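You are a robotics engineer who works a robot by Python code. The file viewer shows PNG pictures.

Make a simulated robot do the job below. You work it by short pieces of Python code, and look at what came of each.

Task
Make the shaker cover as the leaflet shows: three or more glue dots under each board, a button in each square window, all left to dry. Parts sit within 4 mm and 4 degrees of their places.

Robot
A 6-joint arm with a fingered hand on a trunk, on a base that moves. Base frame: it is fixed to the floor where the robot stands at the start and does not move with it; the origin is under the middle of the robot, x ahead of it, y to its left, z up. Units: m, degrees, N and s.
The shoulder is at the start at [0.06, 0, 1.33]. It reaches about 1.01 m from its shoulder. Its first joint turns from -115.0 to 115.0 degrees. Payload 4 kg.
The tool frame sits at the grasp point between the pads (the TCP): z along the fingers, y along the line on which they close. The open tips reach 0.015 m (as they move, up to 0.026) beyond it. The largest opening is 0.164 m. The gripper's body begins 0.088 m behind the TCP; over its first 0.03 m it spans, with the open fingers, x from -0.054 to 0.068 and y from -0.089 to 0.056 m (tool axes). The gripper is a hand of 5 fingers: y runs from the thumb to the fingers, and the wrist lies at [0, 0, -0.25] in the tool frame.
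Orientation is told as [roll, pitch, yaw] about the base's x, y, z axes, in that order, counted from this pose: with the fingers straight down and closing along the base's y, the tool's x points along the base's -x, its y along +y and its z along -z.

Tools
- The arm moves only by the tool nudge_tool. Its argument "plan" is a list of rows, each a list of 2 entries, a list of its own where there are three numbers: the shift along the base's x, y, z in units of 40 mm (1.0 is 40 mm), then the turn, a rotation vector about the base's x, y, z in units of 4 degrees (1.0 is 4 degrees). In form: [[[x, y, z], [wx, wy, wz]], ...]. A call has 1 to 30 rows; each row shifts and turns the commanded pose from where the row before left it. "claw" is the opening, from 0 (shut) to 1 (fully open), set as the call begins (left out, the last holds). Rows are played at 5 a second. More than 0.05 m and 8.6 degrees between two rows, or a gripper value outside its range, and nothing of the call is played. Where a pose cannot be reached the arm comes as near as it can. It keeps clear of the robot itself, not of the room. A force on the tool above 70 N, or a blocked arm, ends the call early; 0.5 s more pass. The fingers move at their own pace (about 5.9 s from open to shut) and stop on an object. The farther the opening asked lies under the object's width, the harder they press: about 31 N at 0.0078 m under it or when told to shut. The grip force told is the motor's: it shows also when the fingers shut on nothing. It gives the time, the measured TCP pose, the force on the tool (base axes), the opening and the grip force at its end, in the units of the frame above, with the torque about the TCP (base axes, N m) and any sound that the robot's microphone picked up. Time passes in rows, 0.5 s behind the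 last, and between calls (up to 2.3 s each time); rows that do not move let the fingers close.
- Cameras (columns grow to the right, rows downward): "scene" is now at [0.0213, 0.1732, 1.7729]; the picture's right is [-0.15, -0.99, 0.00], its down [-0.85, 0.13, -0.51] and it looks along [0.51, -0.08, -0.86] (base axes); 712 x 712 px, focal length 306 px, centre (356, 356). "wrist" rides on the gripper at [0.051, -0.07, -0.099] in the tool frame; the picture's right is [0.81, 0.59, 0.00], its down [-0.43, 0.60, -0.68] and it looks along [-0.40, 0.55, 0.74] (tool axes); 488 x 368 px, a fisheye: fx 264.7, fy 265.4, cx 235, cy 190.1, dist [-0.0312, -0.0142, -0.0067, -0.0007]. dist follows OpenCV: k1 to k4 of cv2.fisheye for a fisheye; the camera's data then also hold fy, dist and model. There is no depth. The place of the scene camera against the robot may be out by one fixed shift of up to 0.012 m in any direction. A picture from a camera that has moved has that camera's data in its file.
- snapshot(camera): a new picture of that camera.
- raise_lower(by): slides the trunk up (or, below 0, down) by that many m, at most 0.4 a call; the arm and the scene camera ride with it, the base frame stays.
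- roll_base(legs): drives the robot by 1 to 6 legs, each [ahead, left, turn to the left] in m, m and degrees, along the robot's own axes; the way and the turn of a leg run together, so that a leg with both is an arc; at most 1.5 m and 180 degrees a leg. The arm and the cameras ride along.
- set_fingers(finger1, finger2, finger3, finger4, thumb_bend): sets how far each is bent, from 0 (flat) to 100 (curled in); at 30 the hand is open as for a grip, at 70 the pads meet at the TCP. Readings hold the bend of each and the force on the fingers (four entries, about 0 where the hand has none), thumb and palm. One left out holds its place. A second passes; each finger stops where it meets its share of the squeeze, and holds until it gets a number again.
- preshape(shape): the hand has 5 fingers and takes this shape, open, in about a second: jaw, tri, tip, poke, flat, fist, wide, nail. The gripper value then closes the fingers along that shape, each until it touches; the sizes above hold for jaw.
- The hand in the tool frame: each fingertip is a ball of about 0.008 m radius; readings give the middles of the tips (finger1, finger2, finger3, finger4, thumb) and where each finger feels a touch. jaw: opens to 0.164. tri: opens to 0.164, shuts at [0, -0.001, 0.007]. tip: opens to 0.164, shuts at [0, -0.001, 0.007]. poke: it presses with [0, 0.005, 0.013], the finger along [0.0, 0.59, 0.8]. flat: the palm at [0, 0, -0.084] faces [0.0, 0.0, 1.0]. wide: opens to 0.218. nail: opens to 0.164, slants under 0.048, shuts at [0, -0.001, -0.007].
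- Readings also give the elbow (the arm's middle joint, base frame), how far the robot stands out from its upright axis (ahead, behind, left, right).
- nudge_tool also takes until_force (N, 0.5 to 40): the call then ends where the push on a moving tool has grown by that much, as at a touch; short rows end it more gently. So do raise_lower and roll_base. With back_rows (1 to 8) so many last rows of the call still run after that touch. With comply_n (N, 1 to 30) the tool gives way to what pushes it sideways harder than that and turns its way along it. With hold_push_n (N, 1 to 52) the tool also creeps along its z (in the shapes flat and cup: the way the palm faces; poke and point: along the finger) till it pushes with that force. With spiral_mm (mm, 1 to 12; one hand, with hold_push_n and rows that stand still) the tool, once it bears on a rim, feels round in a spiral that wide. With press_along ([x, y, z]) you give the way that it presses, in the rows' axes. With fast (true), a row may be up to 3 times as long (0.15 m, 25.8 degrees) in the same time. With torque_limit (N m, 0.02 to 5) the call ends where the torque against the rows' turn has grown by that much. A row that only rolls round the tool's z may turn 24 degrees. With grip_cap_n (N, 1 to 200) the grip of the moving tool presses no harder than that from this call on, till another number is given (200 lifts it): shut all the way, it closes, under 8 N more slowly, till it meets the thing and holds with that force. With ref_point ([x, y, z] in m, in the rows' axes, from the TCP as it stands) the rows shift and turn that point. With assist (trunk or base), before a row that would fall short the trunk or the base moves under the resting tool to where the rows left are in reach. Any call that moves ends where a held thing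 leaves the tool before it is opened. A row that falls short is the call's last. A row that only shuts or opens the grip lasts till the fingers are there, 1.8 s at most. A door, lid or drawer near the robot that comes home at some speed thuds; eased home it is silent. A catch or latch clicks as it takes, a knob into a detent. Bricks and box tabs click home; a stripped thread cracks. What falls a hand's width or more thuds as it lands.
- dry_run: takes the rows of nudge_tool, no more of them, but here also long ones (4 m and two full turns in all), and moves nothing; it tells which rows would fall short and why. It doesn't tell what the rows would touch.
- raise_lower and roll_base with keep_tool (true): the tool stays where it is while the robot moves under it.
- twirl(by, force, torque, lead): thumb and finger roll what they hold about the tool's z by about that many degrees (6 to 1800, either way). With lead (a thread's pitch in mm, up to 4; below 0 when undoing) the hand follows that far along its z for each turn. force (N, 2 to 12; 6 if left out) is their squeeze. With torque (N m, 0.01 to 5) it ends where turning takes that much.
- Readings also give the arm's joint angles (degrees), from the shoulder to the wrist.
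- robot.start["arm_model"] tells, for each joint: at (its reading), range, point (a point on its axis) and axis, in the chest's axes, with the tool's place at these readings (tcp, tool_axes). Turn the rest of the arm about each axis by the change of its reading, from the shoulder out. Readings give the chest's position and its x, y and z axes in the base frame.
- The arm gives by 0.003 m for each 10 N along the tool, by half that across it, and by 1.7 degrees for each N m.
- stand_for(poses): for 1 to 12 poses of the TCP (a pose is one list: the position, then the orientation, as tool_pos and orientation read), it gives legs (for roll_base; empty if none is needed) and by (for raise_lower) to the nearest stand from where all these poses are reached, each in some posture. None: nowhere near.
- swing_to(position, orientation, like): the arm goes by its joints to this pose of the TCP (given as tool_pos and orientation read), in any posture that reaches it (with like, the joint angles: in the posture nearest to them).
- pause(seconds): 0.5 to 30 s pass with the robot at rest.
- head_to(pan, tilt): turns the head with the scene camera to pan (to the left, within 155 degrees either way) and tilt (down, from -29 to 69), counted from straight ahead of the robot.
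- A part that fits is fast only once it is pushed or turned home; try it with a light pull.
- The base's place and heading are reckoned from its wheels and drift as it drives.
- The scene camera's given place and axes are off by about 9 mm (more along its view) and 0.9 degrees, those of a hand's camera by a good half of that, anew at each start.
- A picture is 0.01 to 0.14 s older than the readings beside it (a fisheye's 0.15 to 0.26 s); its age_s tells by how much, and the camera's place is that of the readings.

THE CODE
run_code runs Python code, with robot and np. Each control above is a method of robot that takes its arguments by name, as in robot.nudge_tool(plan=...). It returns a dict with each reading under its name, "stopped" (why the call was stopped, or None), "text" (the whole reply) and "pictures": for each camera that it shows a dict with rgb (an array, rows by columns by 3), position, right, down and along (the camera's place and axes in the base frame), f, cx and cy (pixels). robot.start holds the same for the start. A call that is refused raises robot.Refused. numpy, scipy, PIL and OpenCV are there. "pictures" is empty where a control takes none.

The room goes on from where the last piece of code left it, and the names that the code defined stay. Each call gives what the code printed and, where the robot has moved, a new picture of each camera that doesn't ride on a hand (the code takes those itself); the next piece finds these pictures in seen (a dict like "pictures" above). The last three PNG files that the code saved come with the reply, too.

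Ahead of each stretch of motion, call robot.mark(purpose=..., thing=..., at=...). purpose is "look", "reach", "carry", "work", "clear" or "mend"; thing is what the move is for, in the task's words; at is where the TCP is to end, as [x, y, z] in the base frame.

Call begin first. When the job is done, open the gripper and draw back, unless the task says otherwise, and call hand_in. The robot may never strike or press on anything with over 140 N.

Request:
begin()

```text
The code runs in /workdir/runs/start0.
clock: 0.0
tool_pos: [0.4383, -0.2423, 1.1428]
orientation: [0.1, 0.2, 0.0]
wrist_force: [1.3, -0.3, 0.8]
wrist_torque: [0.01, 0.0, 0.02]
opening: 0.164
gripper_force: 0.1
shape: jaw
bend: [30.0, 30.0, 30.0, 30.0, 30.0]
finger forces: [0.1, 0.0, 0.0, 0.0, 0.0, 0.0]
fingertips: [[0.0851, -0.0289, 0.007], [0.0525, 0.073, 0.0068], [-0.0529, 0.0736, 0.0074], [-0.0844, -0.0283, 0.0068], [-0.0003, -0.0898, 0.0073]]
joint angles: [32.6, 16.8, 0.0, 119.2, 0.0, 44.1, -122.6]
elbow: [0.1771, -0.0759, 1.6554]
trunk travel left (down, up): [-0.858, 0.132]
robot x, y, heading: [0.0004, -0.0018, 0.3]
stands out: [0.535, 0.308, 0.308, 0.341]
chest position: [0.0014, -0.0005, 1.3311]
chest axes: [[1.0, 0.0, -0.001], [0.0, 1.0, 0.0], [0.001, 0.0, 1.0]]
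head pan, tilt: [-8.8, 59.0]
at 0 s; pictures: scene
```

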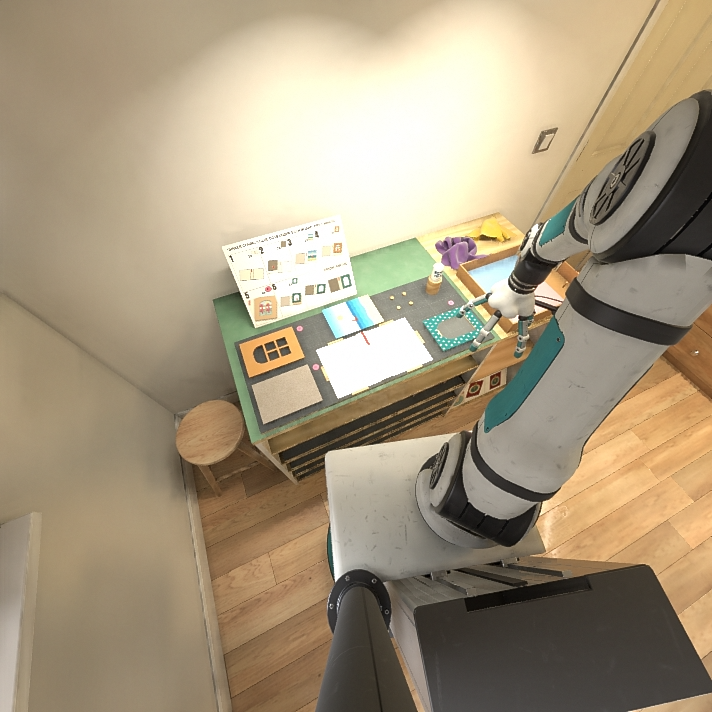

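```python
from PIL import Image
import cv2, json
print(robot.start.keys())
print(robot.start['arm_model'])
p=robot.start['pictures']['scene']
print({k:v for k,v in p.items() if k!='rgb'})
im=Image.fromarray(p['rgb'])
im.crop((200,190,560,450)).resize((1440,1040),Image.LANCZOS).save('a.png')
im.crop((215,205,365,335)).resize((1200,1040),Image.LANCZOS).save('b.png')
w=robot.snapshot(camera='wrist')
print(w.keys()); print(w['text'])
Image.fromarray(w['pictures']['wrist']['rgb']).resize((976,736),Image.LANCZOS).save('c.png')
print({k:v for k,v in w['pictures']['wrist'].items() if k!='rgb'})
```

```text
dict_keys(['stopped', 'text', 'clock', 'tool_pos', 'orientation', 'wrist_force', 'wrist_torque', 'opening', 'gripper_force', 'shape', 'bend', 'finger forces', 'fingertips', 'joint angles', 'elbow', 'trunk travel left (down, up)', 'robot x, y, heading', 'stands out', 'chest position', 'chest axes', 'head pan, tilt', 'pictures', 'arm_model'])
{'at': [32.64, 16.78, 0.0, 119.16, -0.01, 44.06, -122.63], 'range': [[-112.0, 112.0], [-18.0, 155.0], [0.0, 0.0], [2.0, 147.0], [-164.0, 164.0], [-81.0, 81.0], [-172.0, 172.0]], 'point': [[0.0588, 0.0, -0.0996], [0.0587, 0.0, 0.0004], [0.0843, -0.0165, 0.1017], [0.1755, -0.0751, 0.327], [0.2749, -0.1387, 0.2612], [0.4361, -0.2418, 0.0639], [0.4362, -0.2418, -0.0061]], 'axis': [[0.001, 0.0, -1.0], [0.5394, 0.8421, 0.0005], [0.0, 0.0, 0.0], [0.5394, 0.8421, 0.0005], [0.5863, -0.3751, -0.718], [0.5393, 0.8421, 0.0004], [0.0009, -0.0001, -1.0]], 'slides': [False, False, False, False, False, False, False], 'tcp': [0.4364, -0.2418, -0.1861], 'tool_axes': [[-1.0, 0.0, -0.0009], [0.0, 1.0, -0.0001], [0.0009, -0.0001, -1.0]]}
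{'position': array([0.0213, 0.1732, 1.7729]), 'right': array([-1.525e-01, -9.883e-01,  2.000e-04]), 'down': array([-0.8475,  0.1307, -0.5145]), 'along': array([ 0.5085, -0.0786, -0.8575]), 'f': 306.5, 'cx': 356.0, 'cy': 356.0, 'age_s': 0.049}
dict_keys(['stopped', 'text', 'taken', 'pictures'])
taken
{'position': array([ 0.388 , -0.3134,  1.243 ]), 'right': array([-8.090e-01,  5.878e-01,  2.000e-04]), 'down': array([0.433 , 0.5957, 0.6765]), 'along': array([ 0.3976,  0.5474, -0.7365]), 'f': 264.7, 'cx': 235.0, 'cy': 190.1, 'fy': 265.4, 'dist': array([-0.0312, -0.0142, -0.0067, -0.0007]), 'model': 'fisheye', 'age_s': 0.182}
at 0 s; pictures: a.png, b.png, c.png
```

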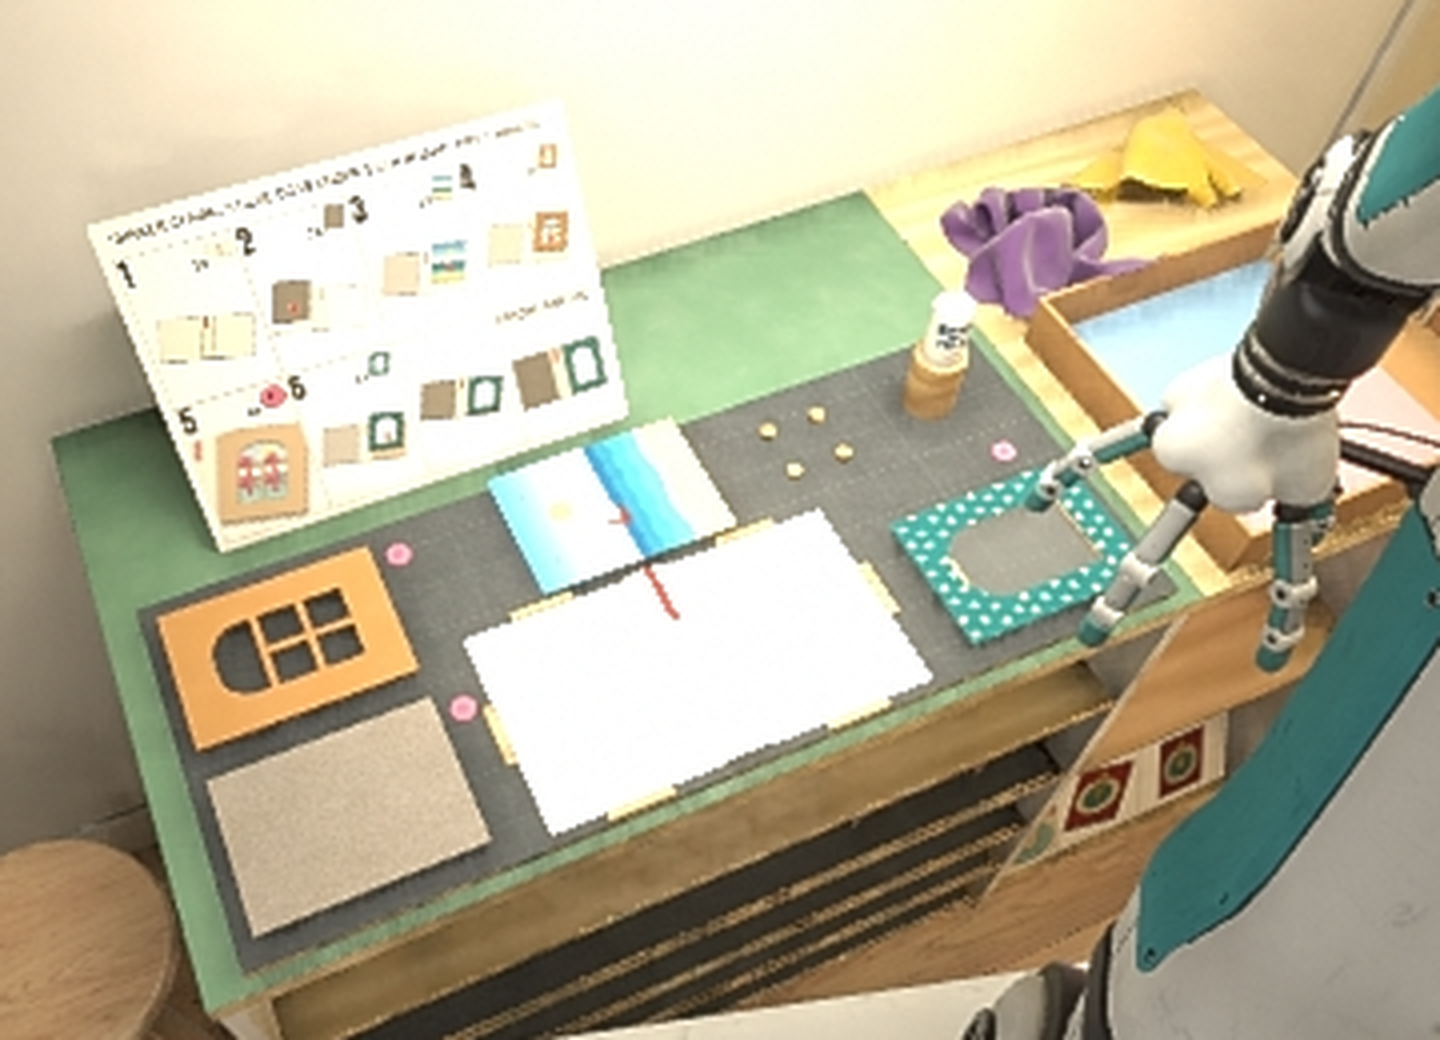

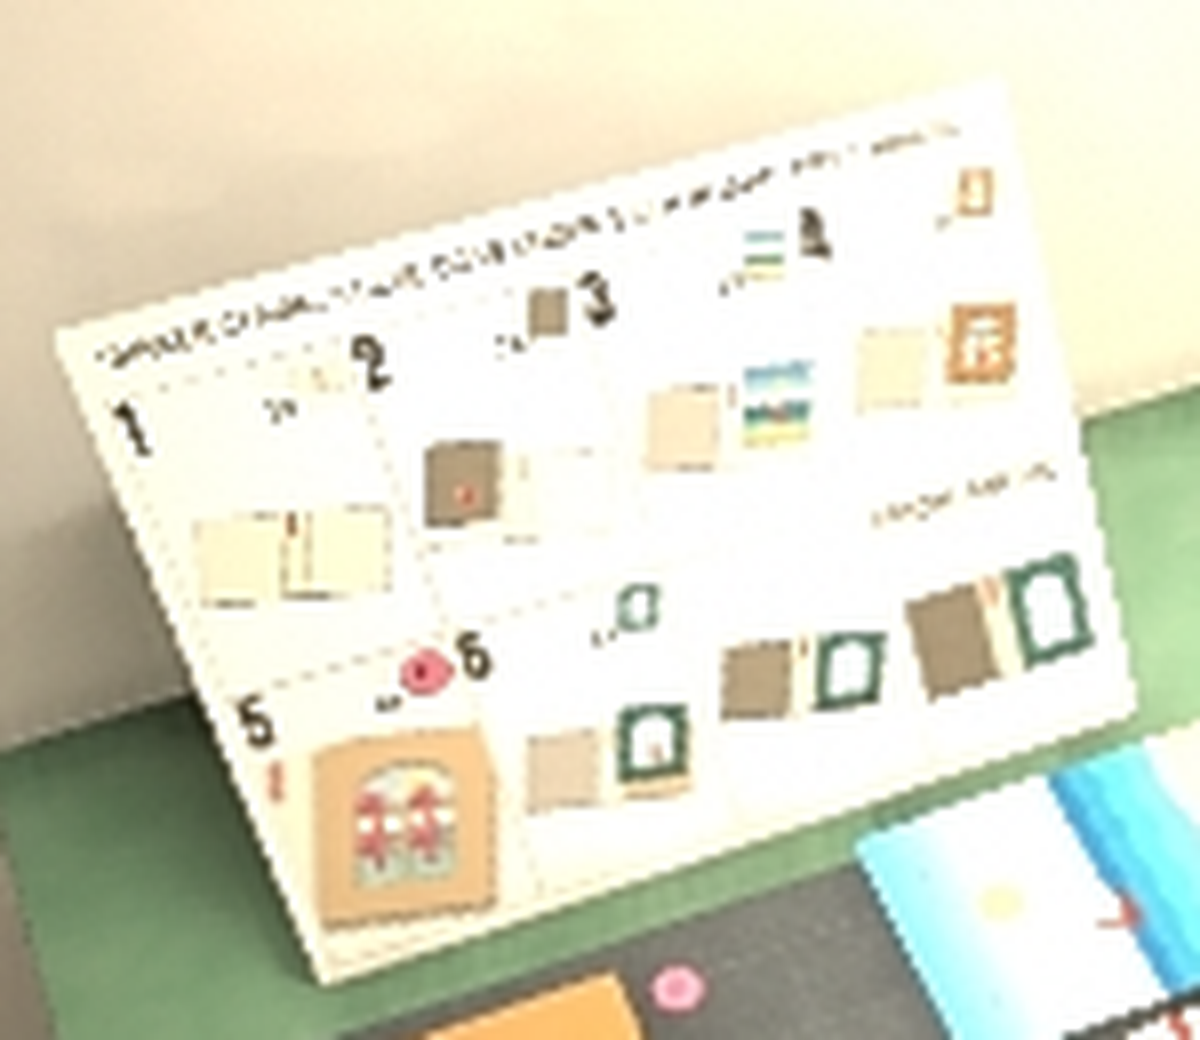

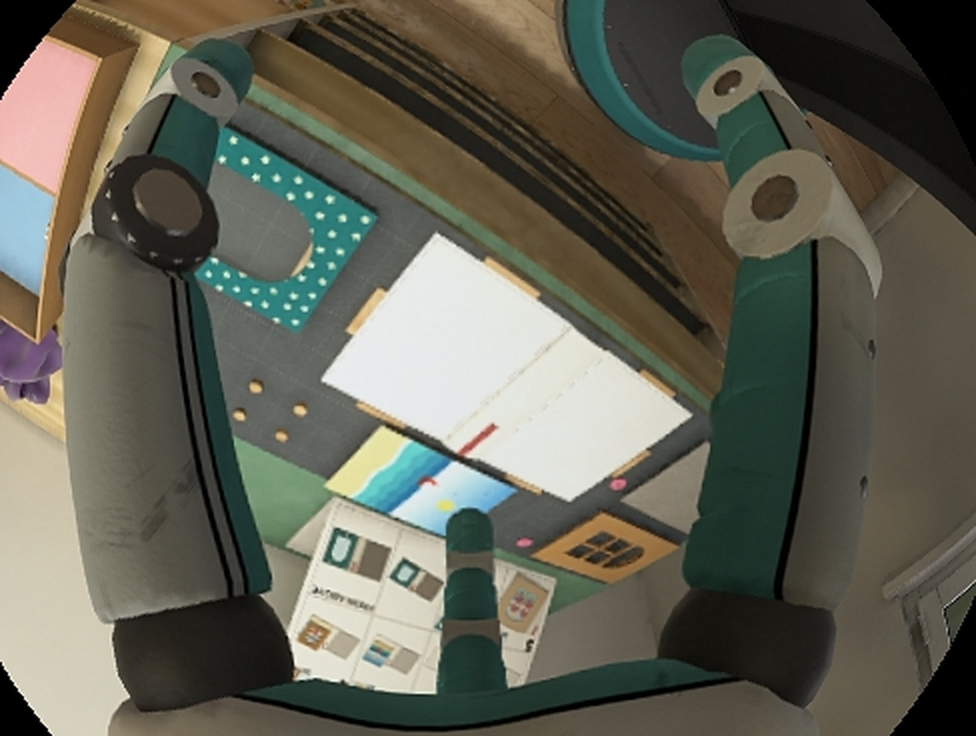

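```python
from scipy.spatial.transform import Rotation as Rot
def ray(p,u,v):
    u=np.atleast_1d(np.array(u,float)); v=np.atleast_1d(np.array(v,float))
    if p.get('model')=='fisheye':
        x=(u-p['cx'])/p['f']; y=(v-p['cy'])/p['fy']
        rd=np.hypot(x,y); th=rd.copy(); k=p['dist']
        for i in range(20):
            th=rd/(1+k[0]*th**2+k[1]*th**4+k[2]*th**6+k[3]*th**8)
        s=np.sin(th)/np.maximum(rd,1e-9)
        c=np.stack([x*s,y*s,np.cos(th)],-1)
    else:
        c=np.stack([(u-p['cx'])/p['f'],(v-p['cy'])/p['f'],np.ones_like(u)],-1)
    d=c@np.array([p['right'],p['down'],p['along']])
    d/=np.linalg.norm(d,axis=-1,keepdims=True)
    return d.squeeze()
def onz(p,u,v,z):
    d=ray(p,u,v); o=np.array(p['position'])
    t=(z-o[2])/d[...,2]
    return o+d*np.asarray(t)[...,None]
def proj(p,P):
    P=np.array(P,float)
    c=(P-np.array(p['position']))@np.array([p['right'],p['down'],p['along']]).T
    if p.get('model')=='fisheye':
        r=np.hypot(c[...,0],c[...,1]); th=np.arctan2(r,c[...,2]); k=p['dist']
        td=th*(1+k[0]*th**2+k[1]*th**4+k[2]*th**6+k[3]*th**8)
        td=np.where(th>1.35,10,td)
        s=td/np.maximum(r,1e-9)
        return np.stack([p['cx']+p['f']*c[...,0]*s,p['cy']+p['fy']*c[...,1]*s],-1)
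    return np.stack([p['cx']+p['f']*c[...,0]/c[...,2],p['cy']+p['f']*c[...,1]/c[...,2]],-1)
def tri(obs):
    A=np.zeros((3,3));b=np.zeros(3)
    for p,u,v in obs:
        d=ray(p,u,v);M=np.eye(3)-np.outer(d,d);A+=M;b+=M@np.array(p['position'])
    X=np.linalg.solve(A,b)
    return X,[np.round(proj(p,X)-[u,v],1) for p,u,v in obs]
def ortho(p,z,x0,x1,y0,y1,res=0.001,grid=0.05,interp=cv2.INTER_CUBIC):
    # up = +x, left = +y
    xs=np.arange(x1,x0,-res); ys=np.arange(y1,y0,-res)
    X,Y=np.meshgrid(xs,ys,indexing='ij')
    uv=proj(p,np.stack([X,Y,np.full_like(X,z)],-1)).astype(np.float32)
    o=cv2.remap(np.ascontiguousarray(p['rgb']),uv[...,0],uv[...,1],interp)
    if grid:
        for gx in np.arange(np.ceil(x0/grid)*grid,x1,grid):
            r=int(round((x1-gx)/res)); cv2.line(o,(0,r),(12,r),(255,0,0),1); cv2.putText(o,'%.2f'%gx,(14,r+4),0,0.4,(255,0,0),1)
            for gy in np.arange(np.ceil(y0/grid)*grid,y1,grid):
                c=int(round((y1-gy)/res)); cv2.drawMarker(o,(c,r),(255,0,0),0,5,1)
        for gy in np.arange(np.ceil(y0/grid)*grid,y1,grid):
            c=int(round((y1-gy)/res)); cv2.line(o,(c,0),(c,12),(255,0,0),1); cv2.putText(o,'%.2f'%gy,(c-16,24),0,0.4,(255,0,0),1)
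    return o
def save(a,n,s=1):
    im=Image.fromarray(a)
    if s!=1: im=im.resize((int(im.width*s),int(im.height*s)),Image.LANCZOS)
    im.save(n)
S0=robot.start['pictures']['scene']; W0=w['pictures']['wrist']
def sc(x,y): return (S0,200+x/4-0.5,190+y/4-0.5)
def wc(x,y): return (W0,x/2-0.5,y/2-0.5)
for a,b in [((932,678),(437,233)),((820,508),(322,380)),((465,637),(570,501)),((553,835),(692,415)),((463,708),(618,484)),((398,553),(524,542)),((892,525),(297,332)),((975,645),(379,211)),((795,470),(301,410)),((843,452),(256,387))]:
    print(tri([sc(*a),wc(*b)]))
```

```text
(array([ 0.52084913, -0.17302581,  0.85027608]), [array([-0.5, -1.3]), array([ 1.7, -2.3])])
(array([ 0.71154508, -0.11878476,  0.85899016]), [array([-0., -1.]), array([ 1.3, -1.3])])
(array([0.61852722, 0.22555264, 0.85287218]), [array([-0. , -0.1]), array([ 0. , -0.1])])
(array([0.42315042, 0.17205311, 0.84782181]), [array([-0.3, -0.7]), array([ 0.6, -0.8])])
(array([0.55005105, 0.2337998 , 0.8505857 ]), [array([-0.1, -0.5]), array([ 0.4, -0.5])])
(array([0.72157872, 0.2790296 , 0.85263575]), [array([-0. , -0.4]), array([ 0.3, -0.3])])
(array([ 0.67927493, -0.17869304,  0.86541708]), [array([-0. , -1.5]), array([ 2.1, -2.1])])
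(array([ 0.54448252, -0.21846025,  0.85498472]), [array([-0.4, -1.1]), array([ 1.5, -2. ])])
(array([ 0.75823371, -0.1051076 ,  0.86313816]), [array([ 0.1, -1.2]), array([ 1.6, -1.5])])
(array([ 0.77457819, -0.15692052,  0.86194579]), [array([ 0.1, -1.3]), array([ 1.8, -1.5])])
at 0 s; pictures: none, as the robot has not moved
```

```python
def snap(cam,n=4):
    ps=[robot.snapshot(camera=cam)['pictures'][cam] for i in range(n)]
    p=dict(ps[-1]); p['rgb']=np.clip(np.mean([q['rgb'].astype(float) for q in ps],0)+0.5,0,255).astype(np.uint8)
    return p
S0=snap('scene',6);W0=snap('wrist',6)
save(ortho(S0,0.853,0.3,1.0,-0.5,0.6,0.0008),'a.png')
save(ortho(W0,0.853,0.3,1.0,-0.5,0.6,0.0008),'b.png')
save(S0['rgb'][250:310,410:470],'c.png',14)
print(robot.snapshot(camera='scene')['text'])
```

```text
taken
at 0 s; pictures: a.png, b.png, c.png
```

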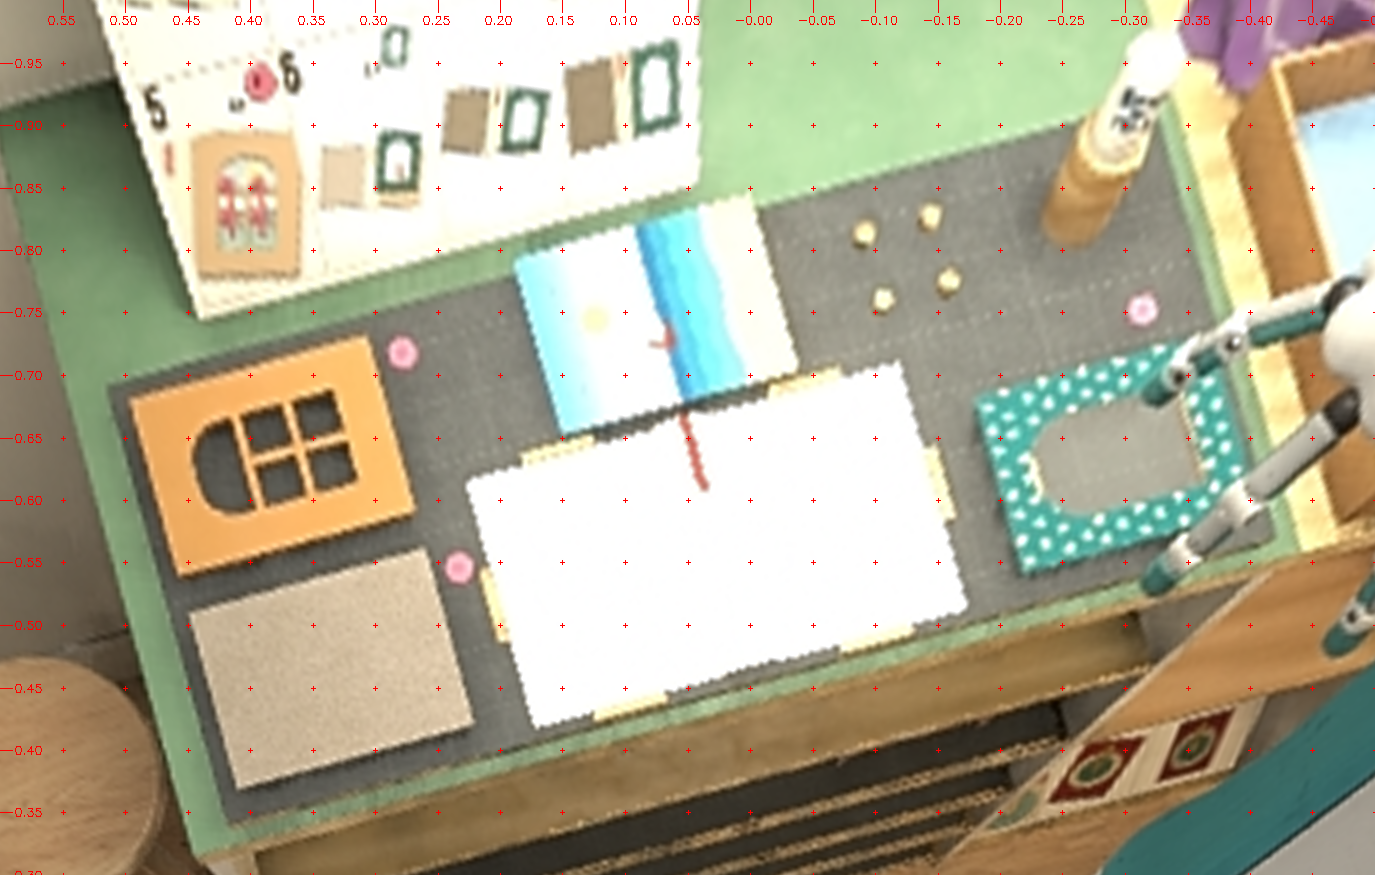

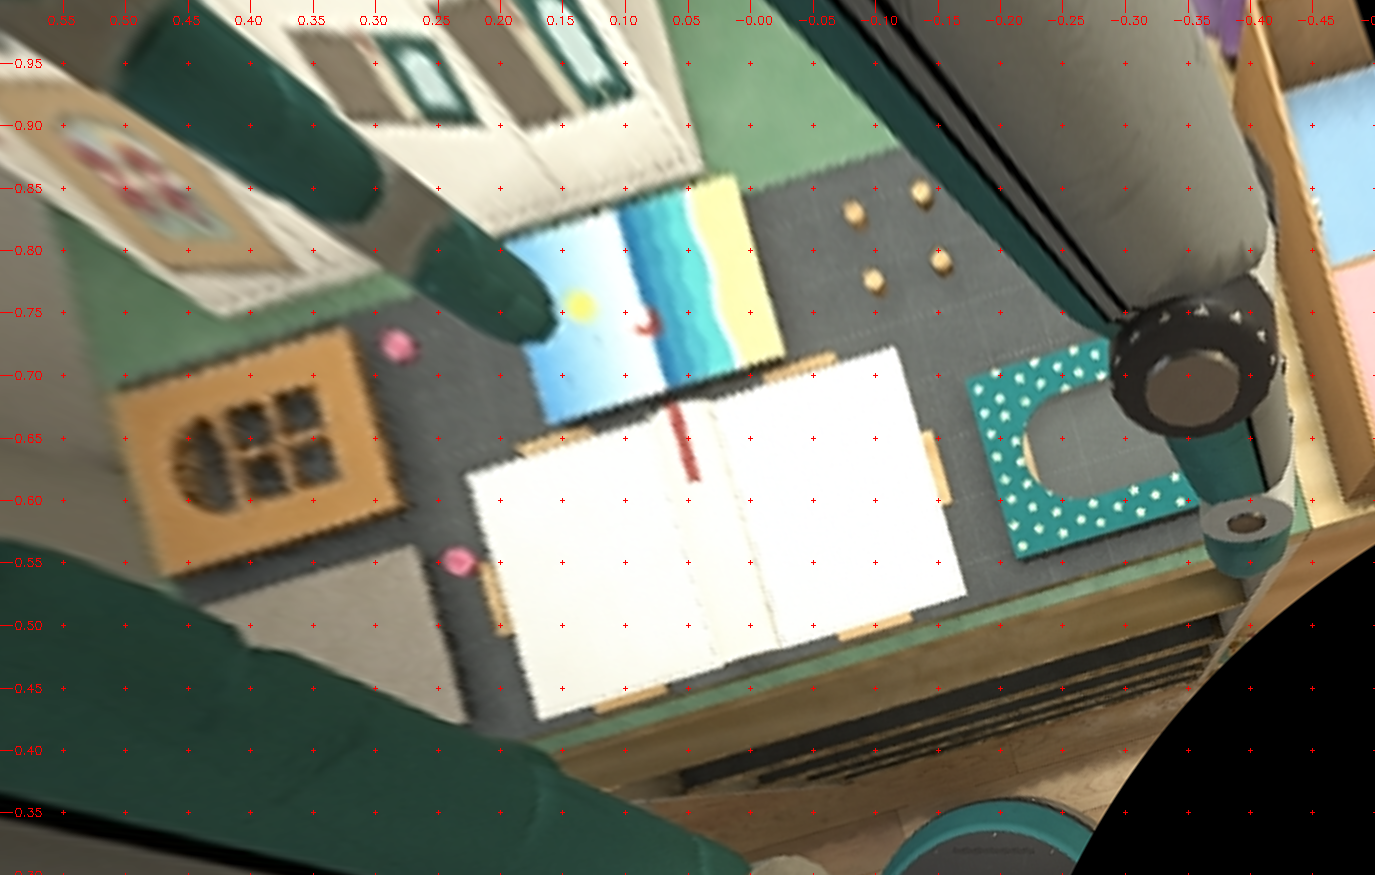

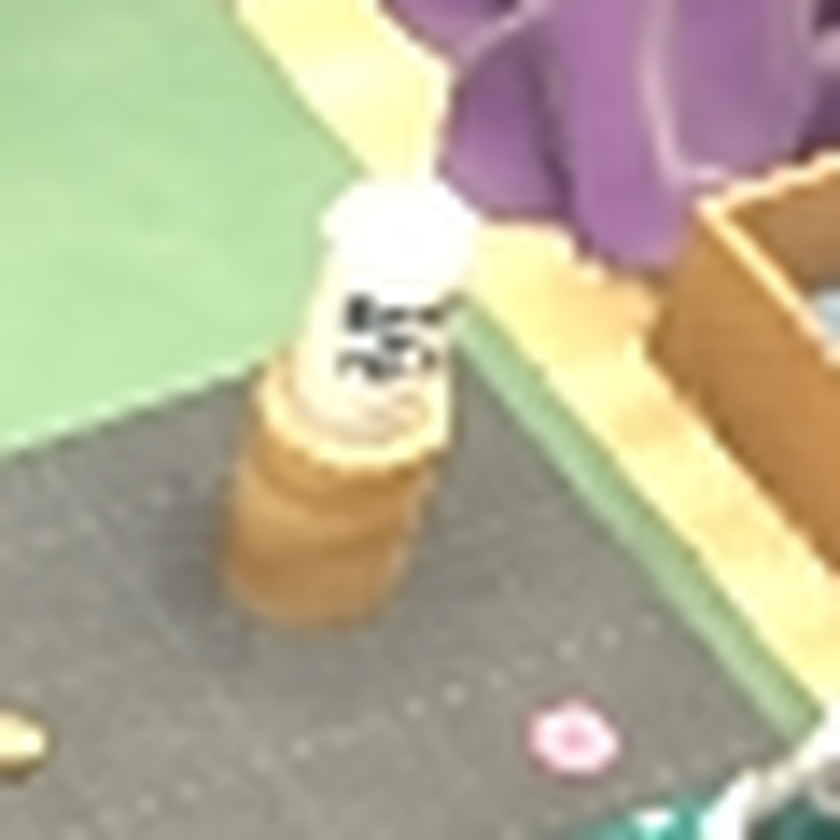

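```python
save(S0['rgb'][300:500,240:560],'a.png',4)
save(W0['rgb'][0:140,60:420],'b.png',4)
save(ortho(W0,0.0,-0.1,1.0,-0.7,0.6,0.0012,0.1),'c.png')
for uv in [(297,483),(447,411),(464,374),(494,344)]:
    print(uv,onz(S0,*uv,0.0))
for uv in [(252.5,443),(500,341),(213,299),(416,238)]:
    print(uv,onz(S0,*uv,0.85))
```

```text
(297, 483) [0.33041906 0.44773078 0.        ]
(447, 411) [ 0.60210138 -0.47747184  0.        ]
(464, 374) [ 8.30194995e-01 -6.64005611e-01  2.22044605e-16]
(494, 344) [ 1.02291068 -0.94630215  0.        ]
(252.5, 443) [0.31504565 0.44193107 0.85      ]
(500, 341) [ 0.55174396 -0.43597002  0.85      ]
(213, 299) [0.91434008 0.60707741 0.85      ]
(416, 238) [ 1.14791081 -0.2780261   0.85      ]
at 0 s; pictures: a.png, b.png, c.png
```

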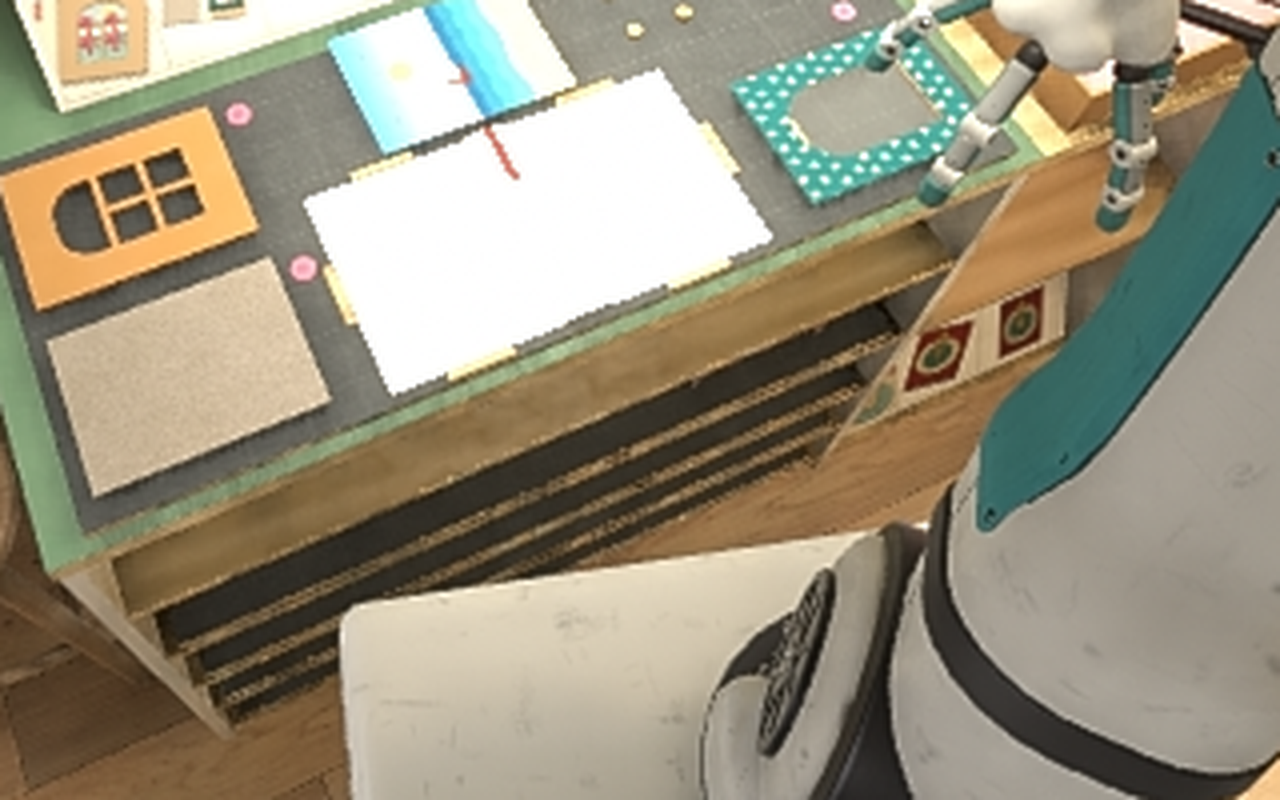

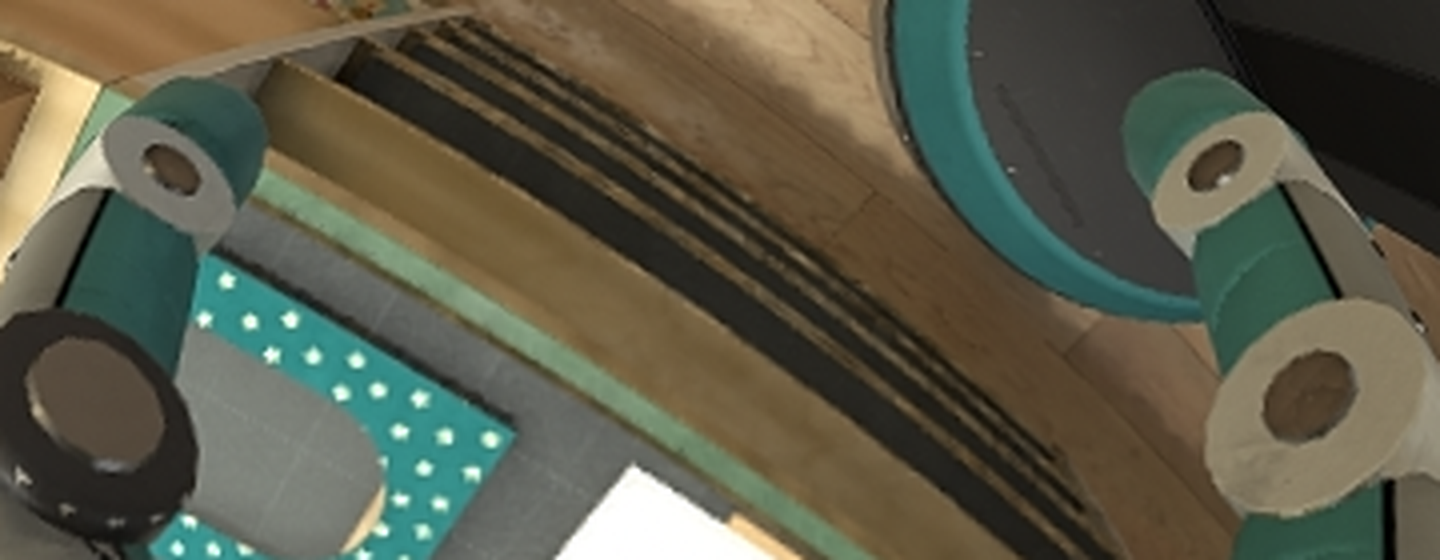

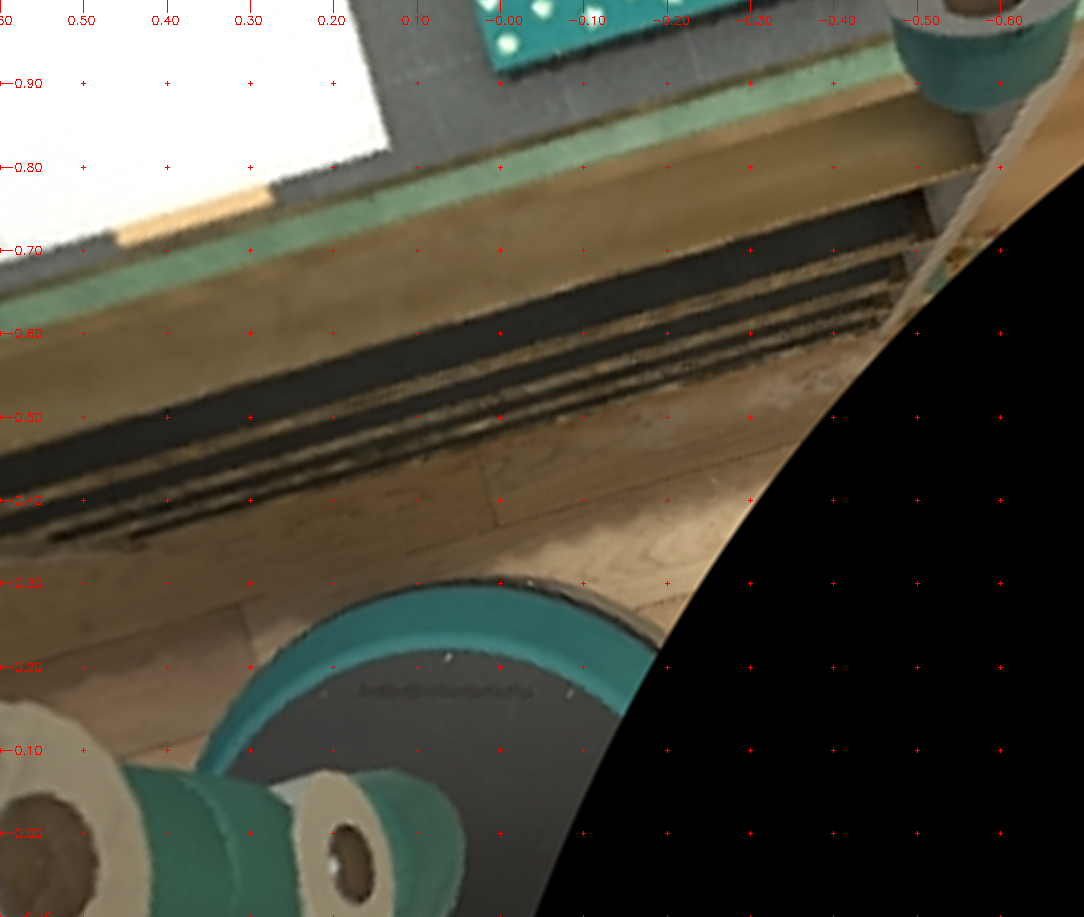

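```python
robot.mark(purpose='reach',thing='glue bottle and the parts of the shaker cover',at=[0.58,-0.222,1.143])
r=robot.roll_base(legs=[[0.079,-0.1135,14.8]])
print(r['text'])
r=robot.raise_lower(by=-0.14,keep_tool=True)
print(r['text'])
S1=snap('scene',6);W1=snap('wrist',6)
save(W1['rgb'],'c.png',2)
save(ortho(S1,0.853,0.3,1.0,-0.5,0.6,0.0008),'a.png')
```

```text
clock: 1.8
tool_pos: [0.5785, -0.2238, 1.1433]
orientation: [0.0, 0.1, 14.6]
wrist_force: [-0.5, 0.5, 0.7]
wrist_torque: [0.01, 0.0, 0.02]
opening: 0.164
gripper_force: 0.1
shape: jaw
bend: [30.0, 30.0, 30.0, 30.0, 30.0]
finger forces: [0.0, 0.0, 0.1, 0.1, 0.0, 0.0]
fingertips: [[0.0851, -0.0289, 0.007], [0.0525, 0.073, 0.0068], [-0.0529, 0.0736, 0.0074], [-0.0844, -0.0283, 0.0068], [-0.0003, -0.0898, 0.0073]]
joint angles: [32.6, 16.8, 0.0, 119.1, -0.1, 44.1, -122.6]
elbow: [0.2818, -0.1291, 1.6545]
trunk travel left (down, up): [-0.858, 0.132]
robot x, y, heading: [0.0916, -0.1023, 14.6]
stands out: [0.536, 0.332, 0.308, 0.341]
chest position: [0.0938, -0.0994, 1.3306]
chest axes: [[0.9676, 0.2526, -0.0013], [-0.2526, 0.9676, 0.0004], [0.0013, 0.0, 1.0]]
head pan, tilt: [-8.8, 59.0]
clock: 4.5
tool_pos: [0.5772, -0.2239, 1.1432]
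orientation: [0.0, 0.1, 14.6]
wrist_force: [-0.1, 0.4, 0.6]
wrist_torque: [0.02, -0.01, -0.01]
opening: 0.164
gripper_force: 0.2
shape: jaw
bend: [30.0, 30.0, 30.0, 30.0, 30.0]
finger forces: [0.0, 0.0, 0.0, 0.1, 0.0, 0.1]
fingertips: [[0.0851, -0.0289, 0.007], [0.0525, 0.073, 0.0068], [-0.0529, 0.0736, 0.0074], [-0.0844, -0.0283, 0.0068], [-0.0003, -0.0898, 0.0073]]
joint angles: [32.6, 4.9, 0.0, 111.5, 0.0, 63.7, -122.6]
elbow: [0.2174, -0.1032, 1.5363]
trunk travel left (down, up): [-0.718, 0.272]
robot x, y, heading: [0.0916, -0.1024, 14.6]
stands out: [0.535, 0.332, 0.308, 0.34]
chest position: [0.0935, -0.0995, 1.1902]
chest axes: [[0.9676, 0.2525, -0.0007], [-0.2525, 0.9676, -0.0002], [0.0007, 0.0004, 1.0]]
head pan, tilt: [-8.8, 59.0]
at 4 s; pictures: scene, c.png, a.png
```

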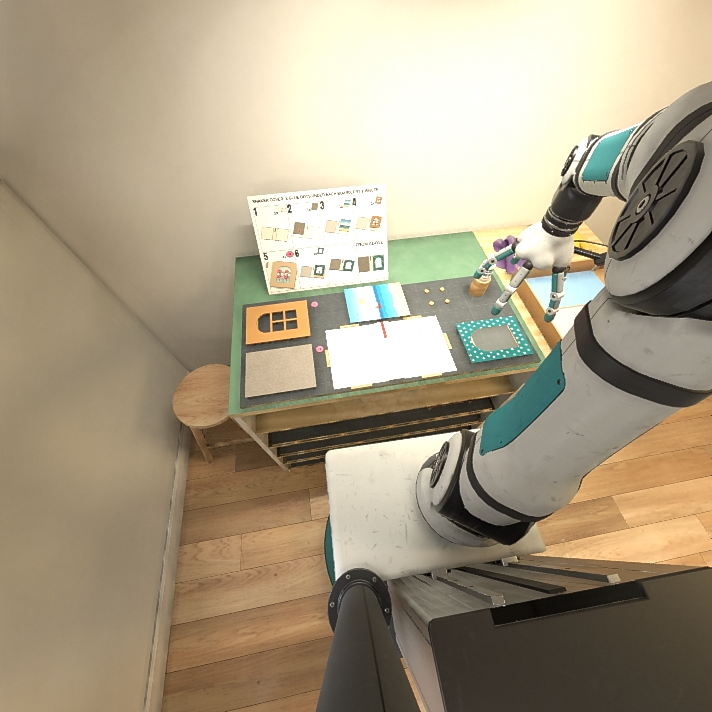

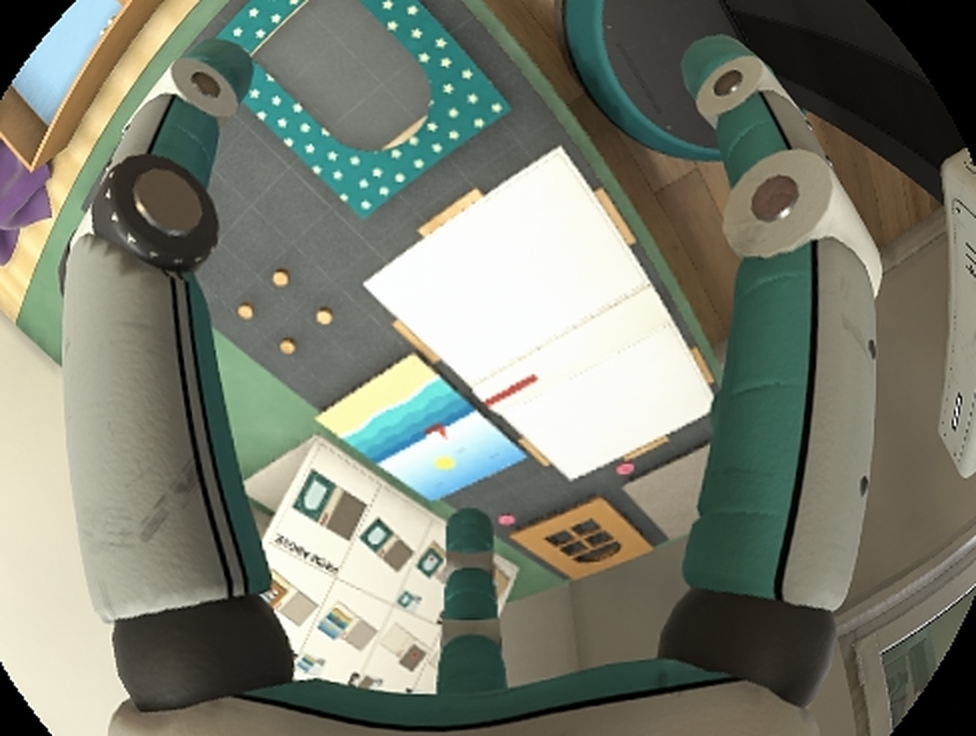

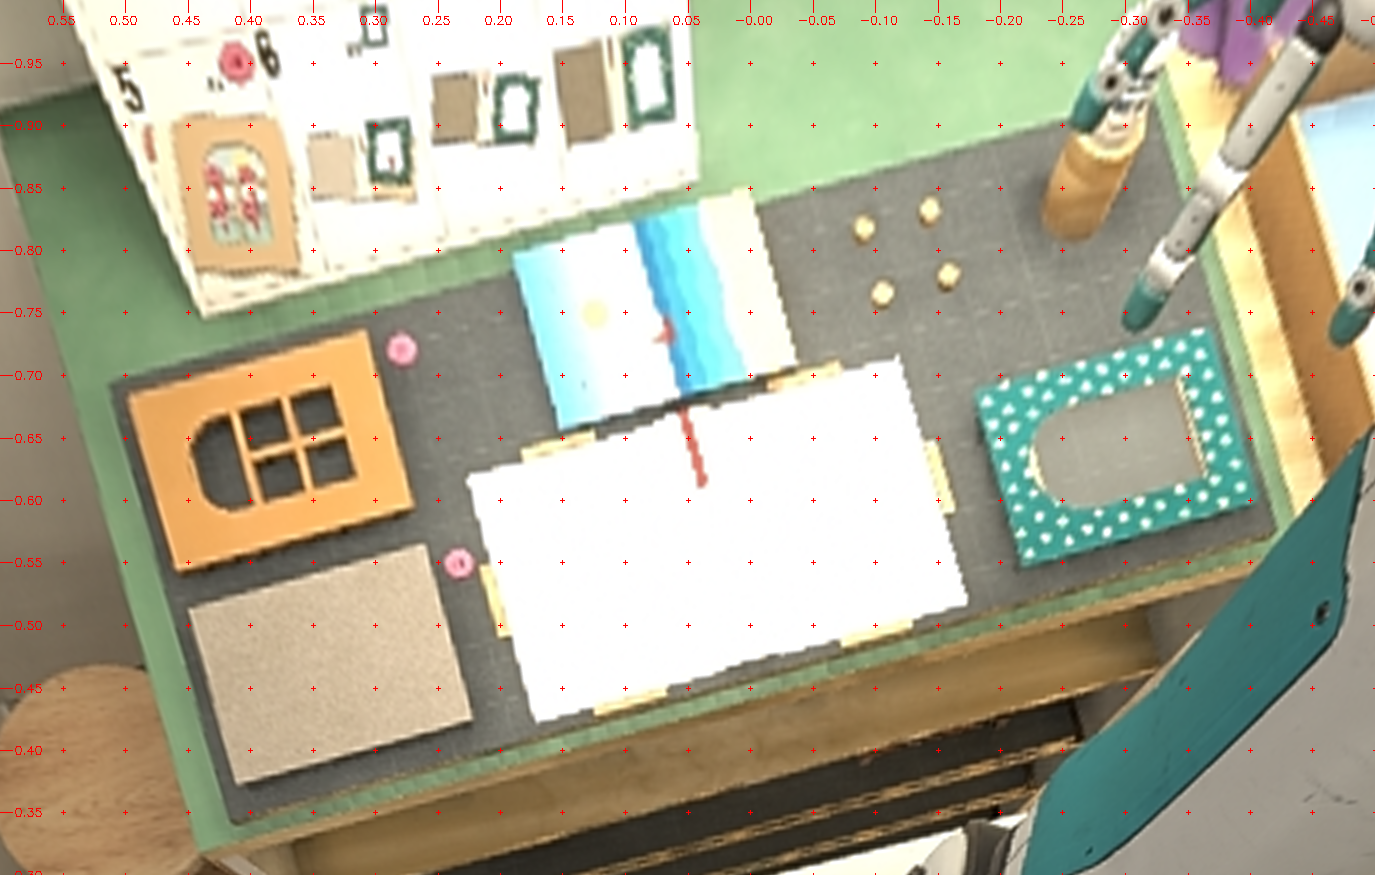

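```python
save(S1['rgb'][175:305,240:400],'a.png',8)
save(np.ascontiguousarray(W1['rgb'][205:355,110:280][::-1,::-1]),'b.png',7)
save(S1['rgb'][255:385,380:560],'c.png',7)
```

```text
at 4 s; pictures: a.png, b.png, c.png
```

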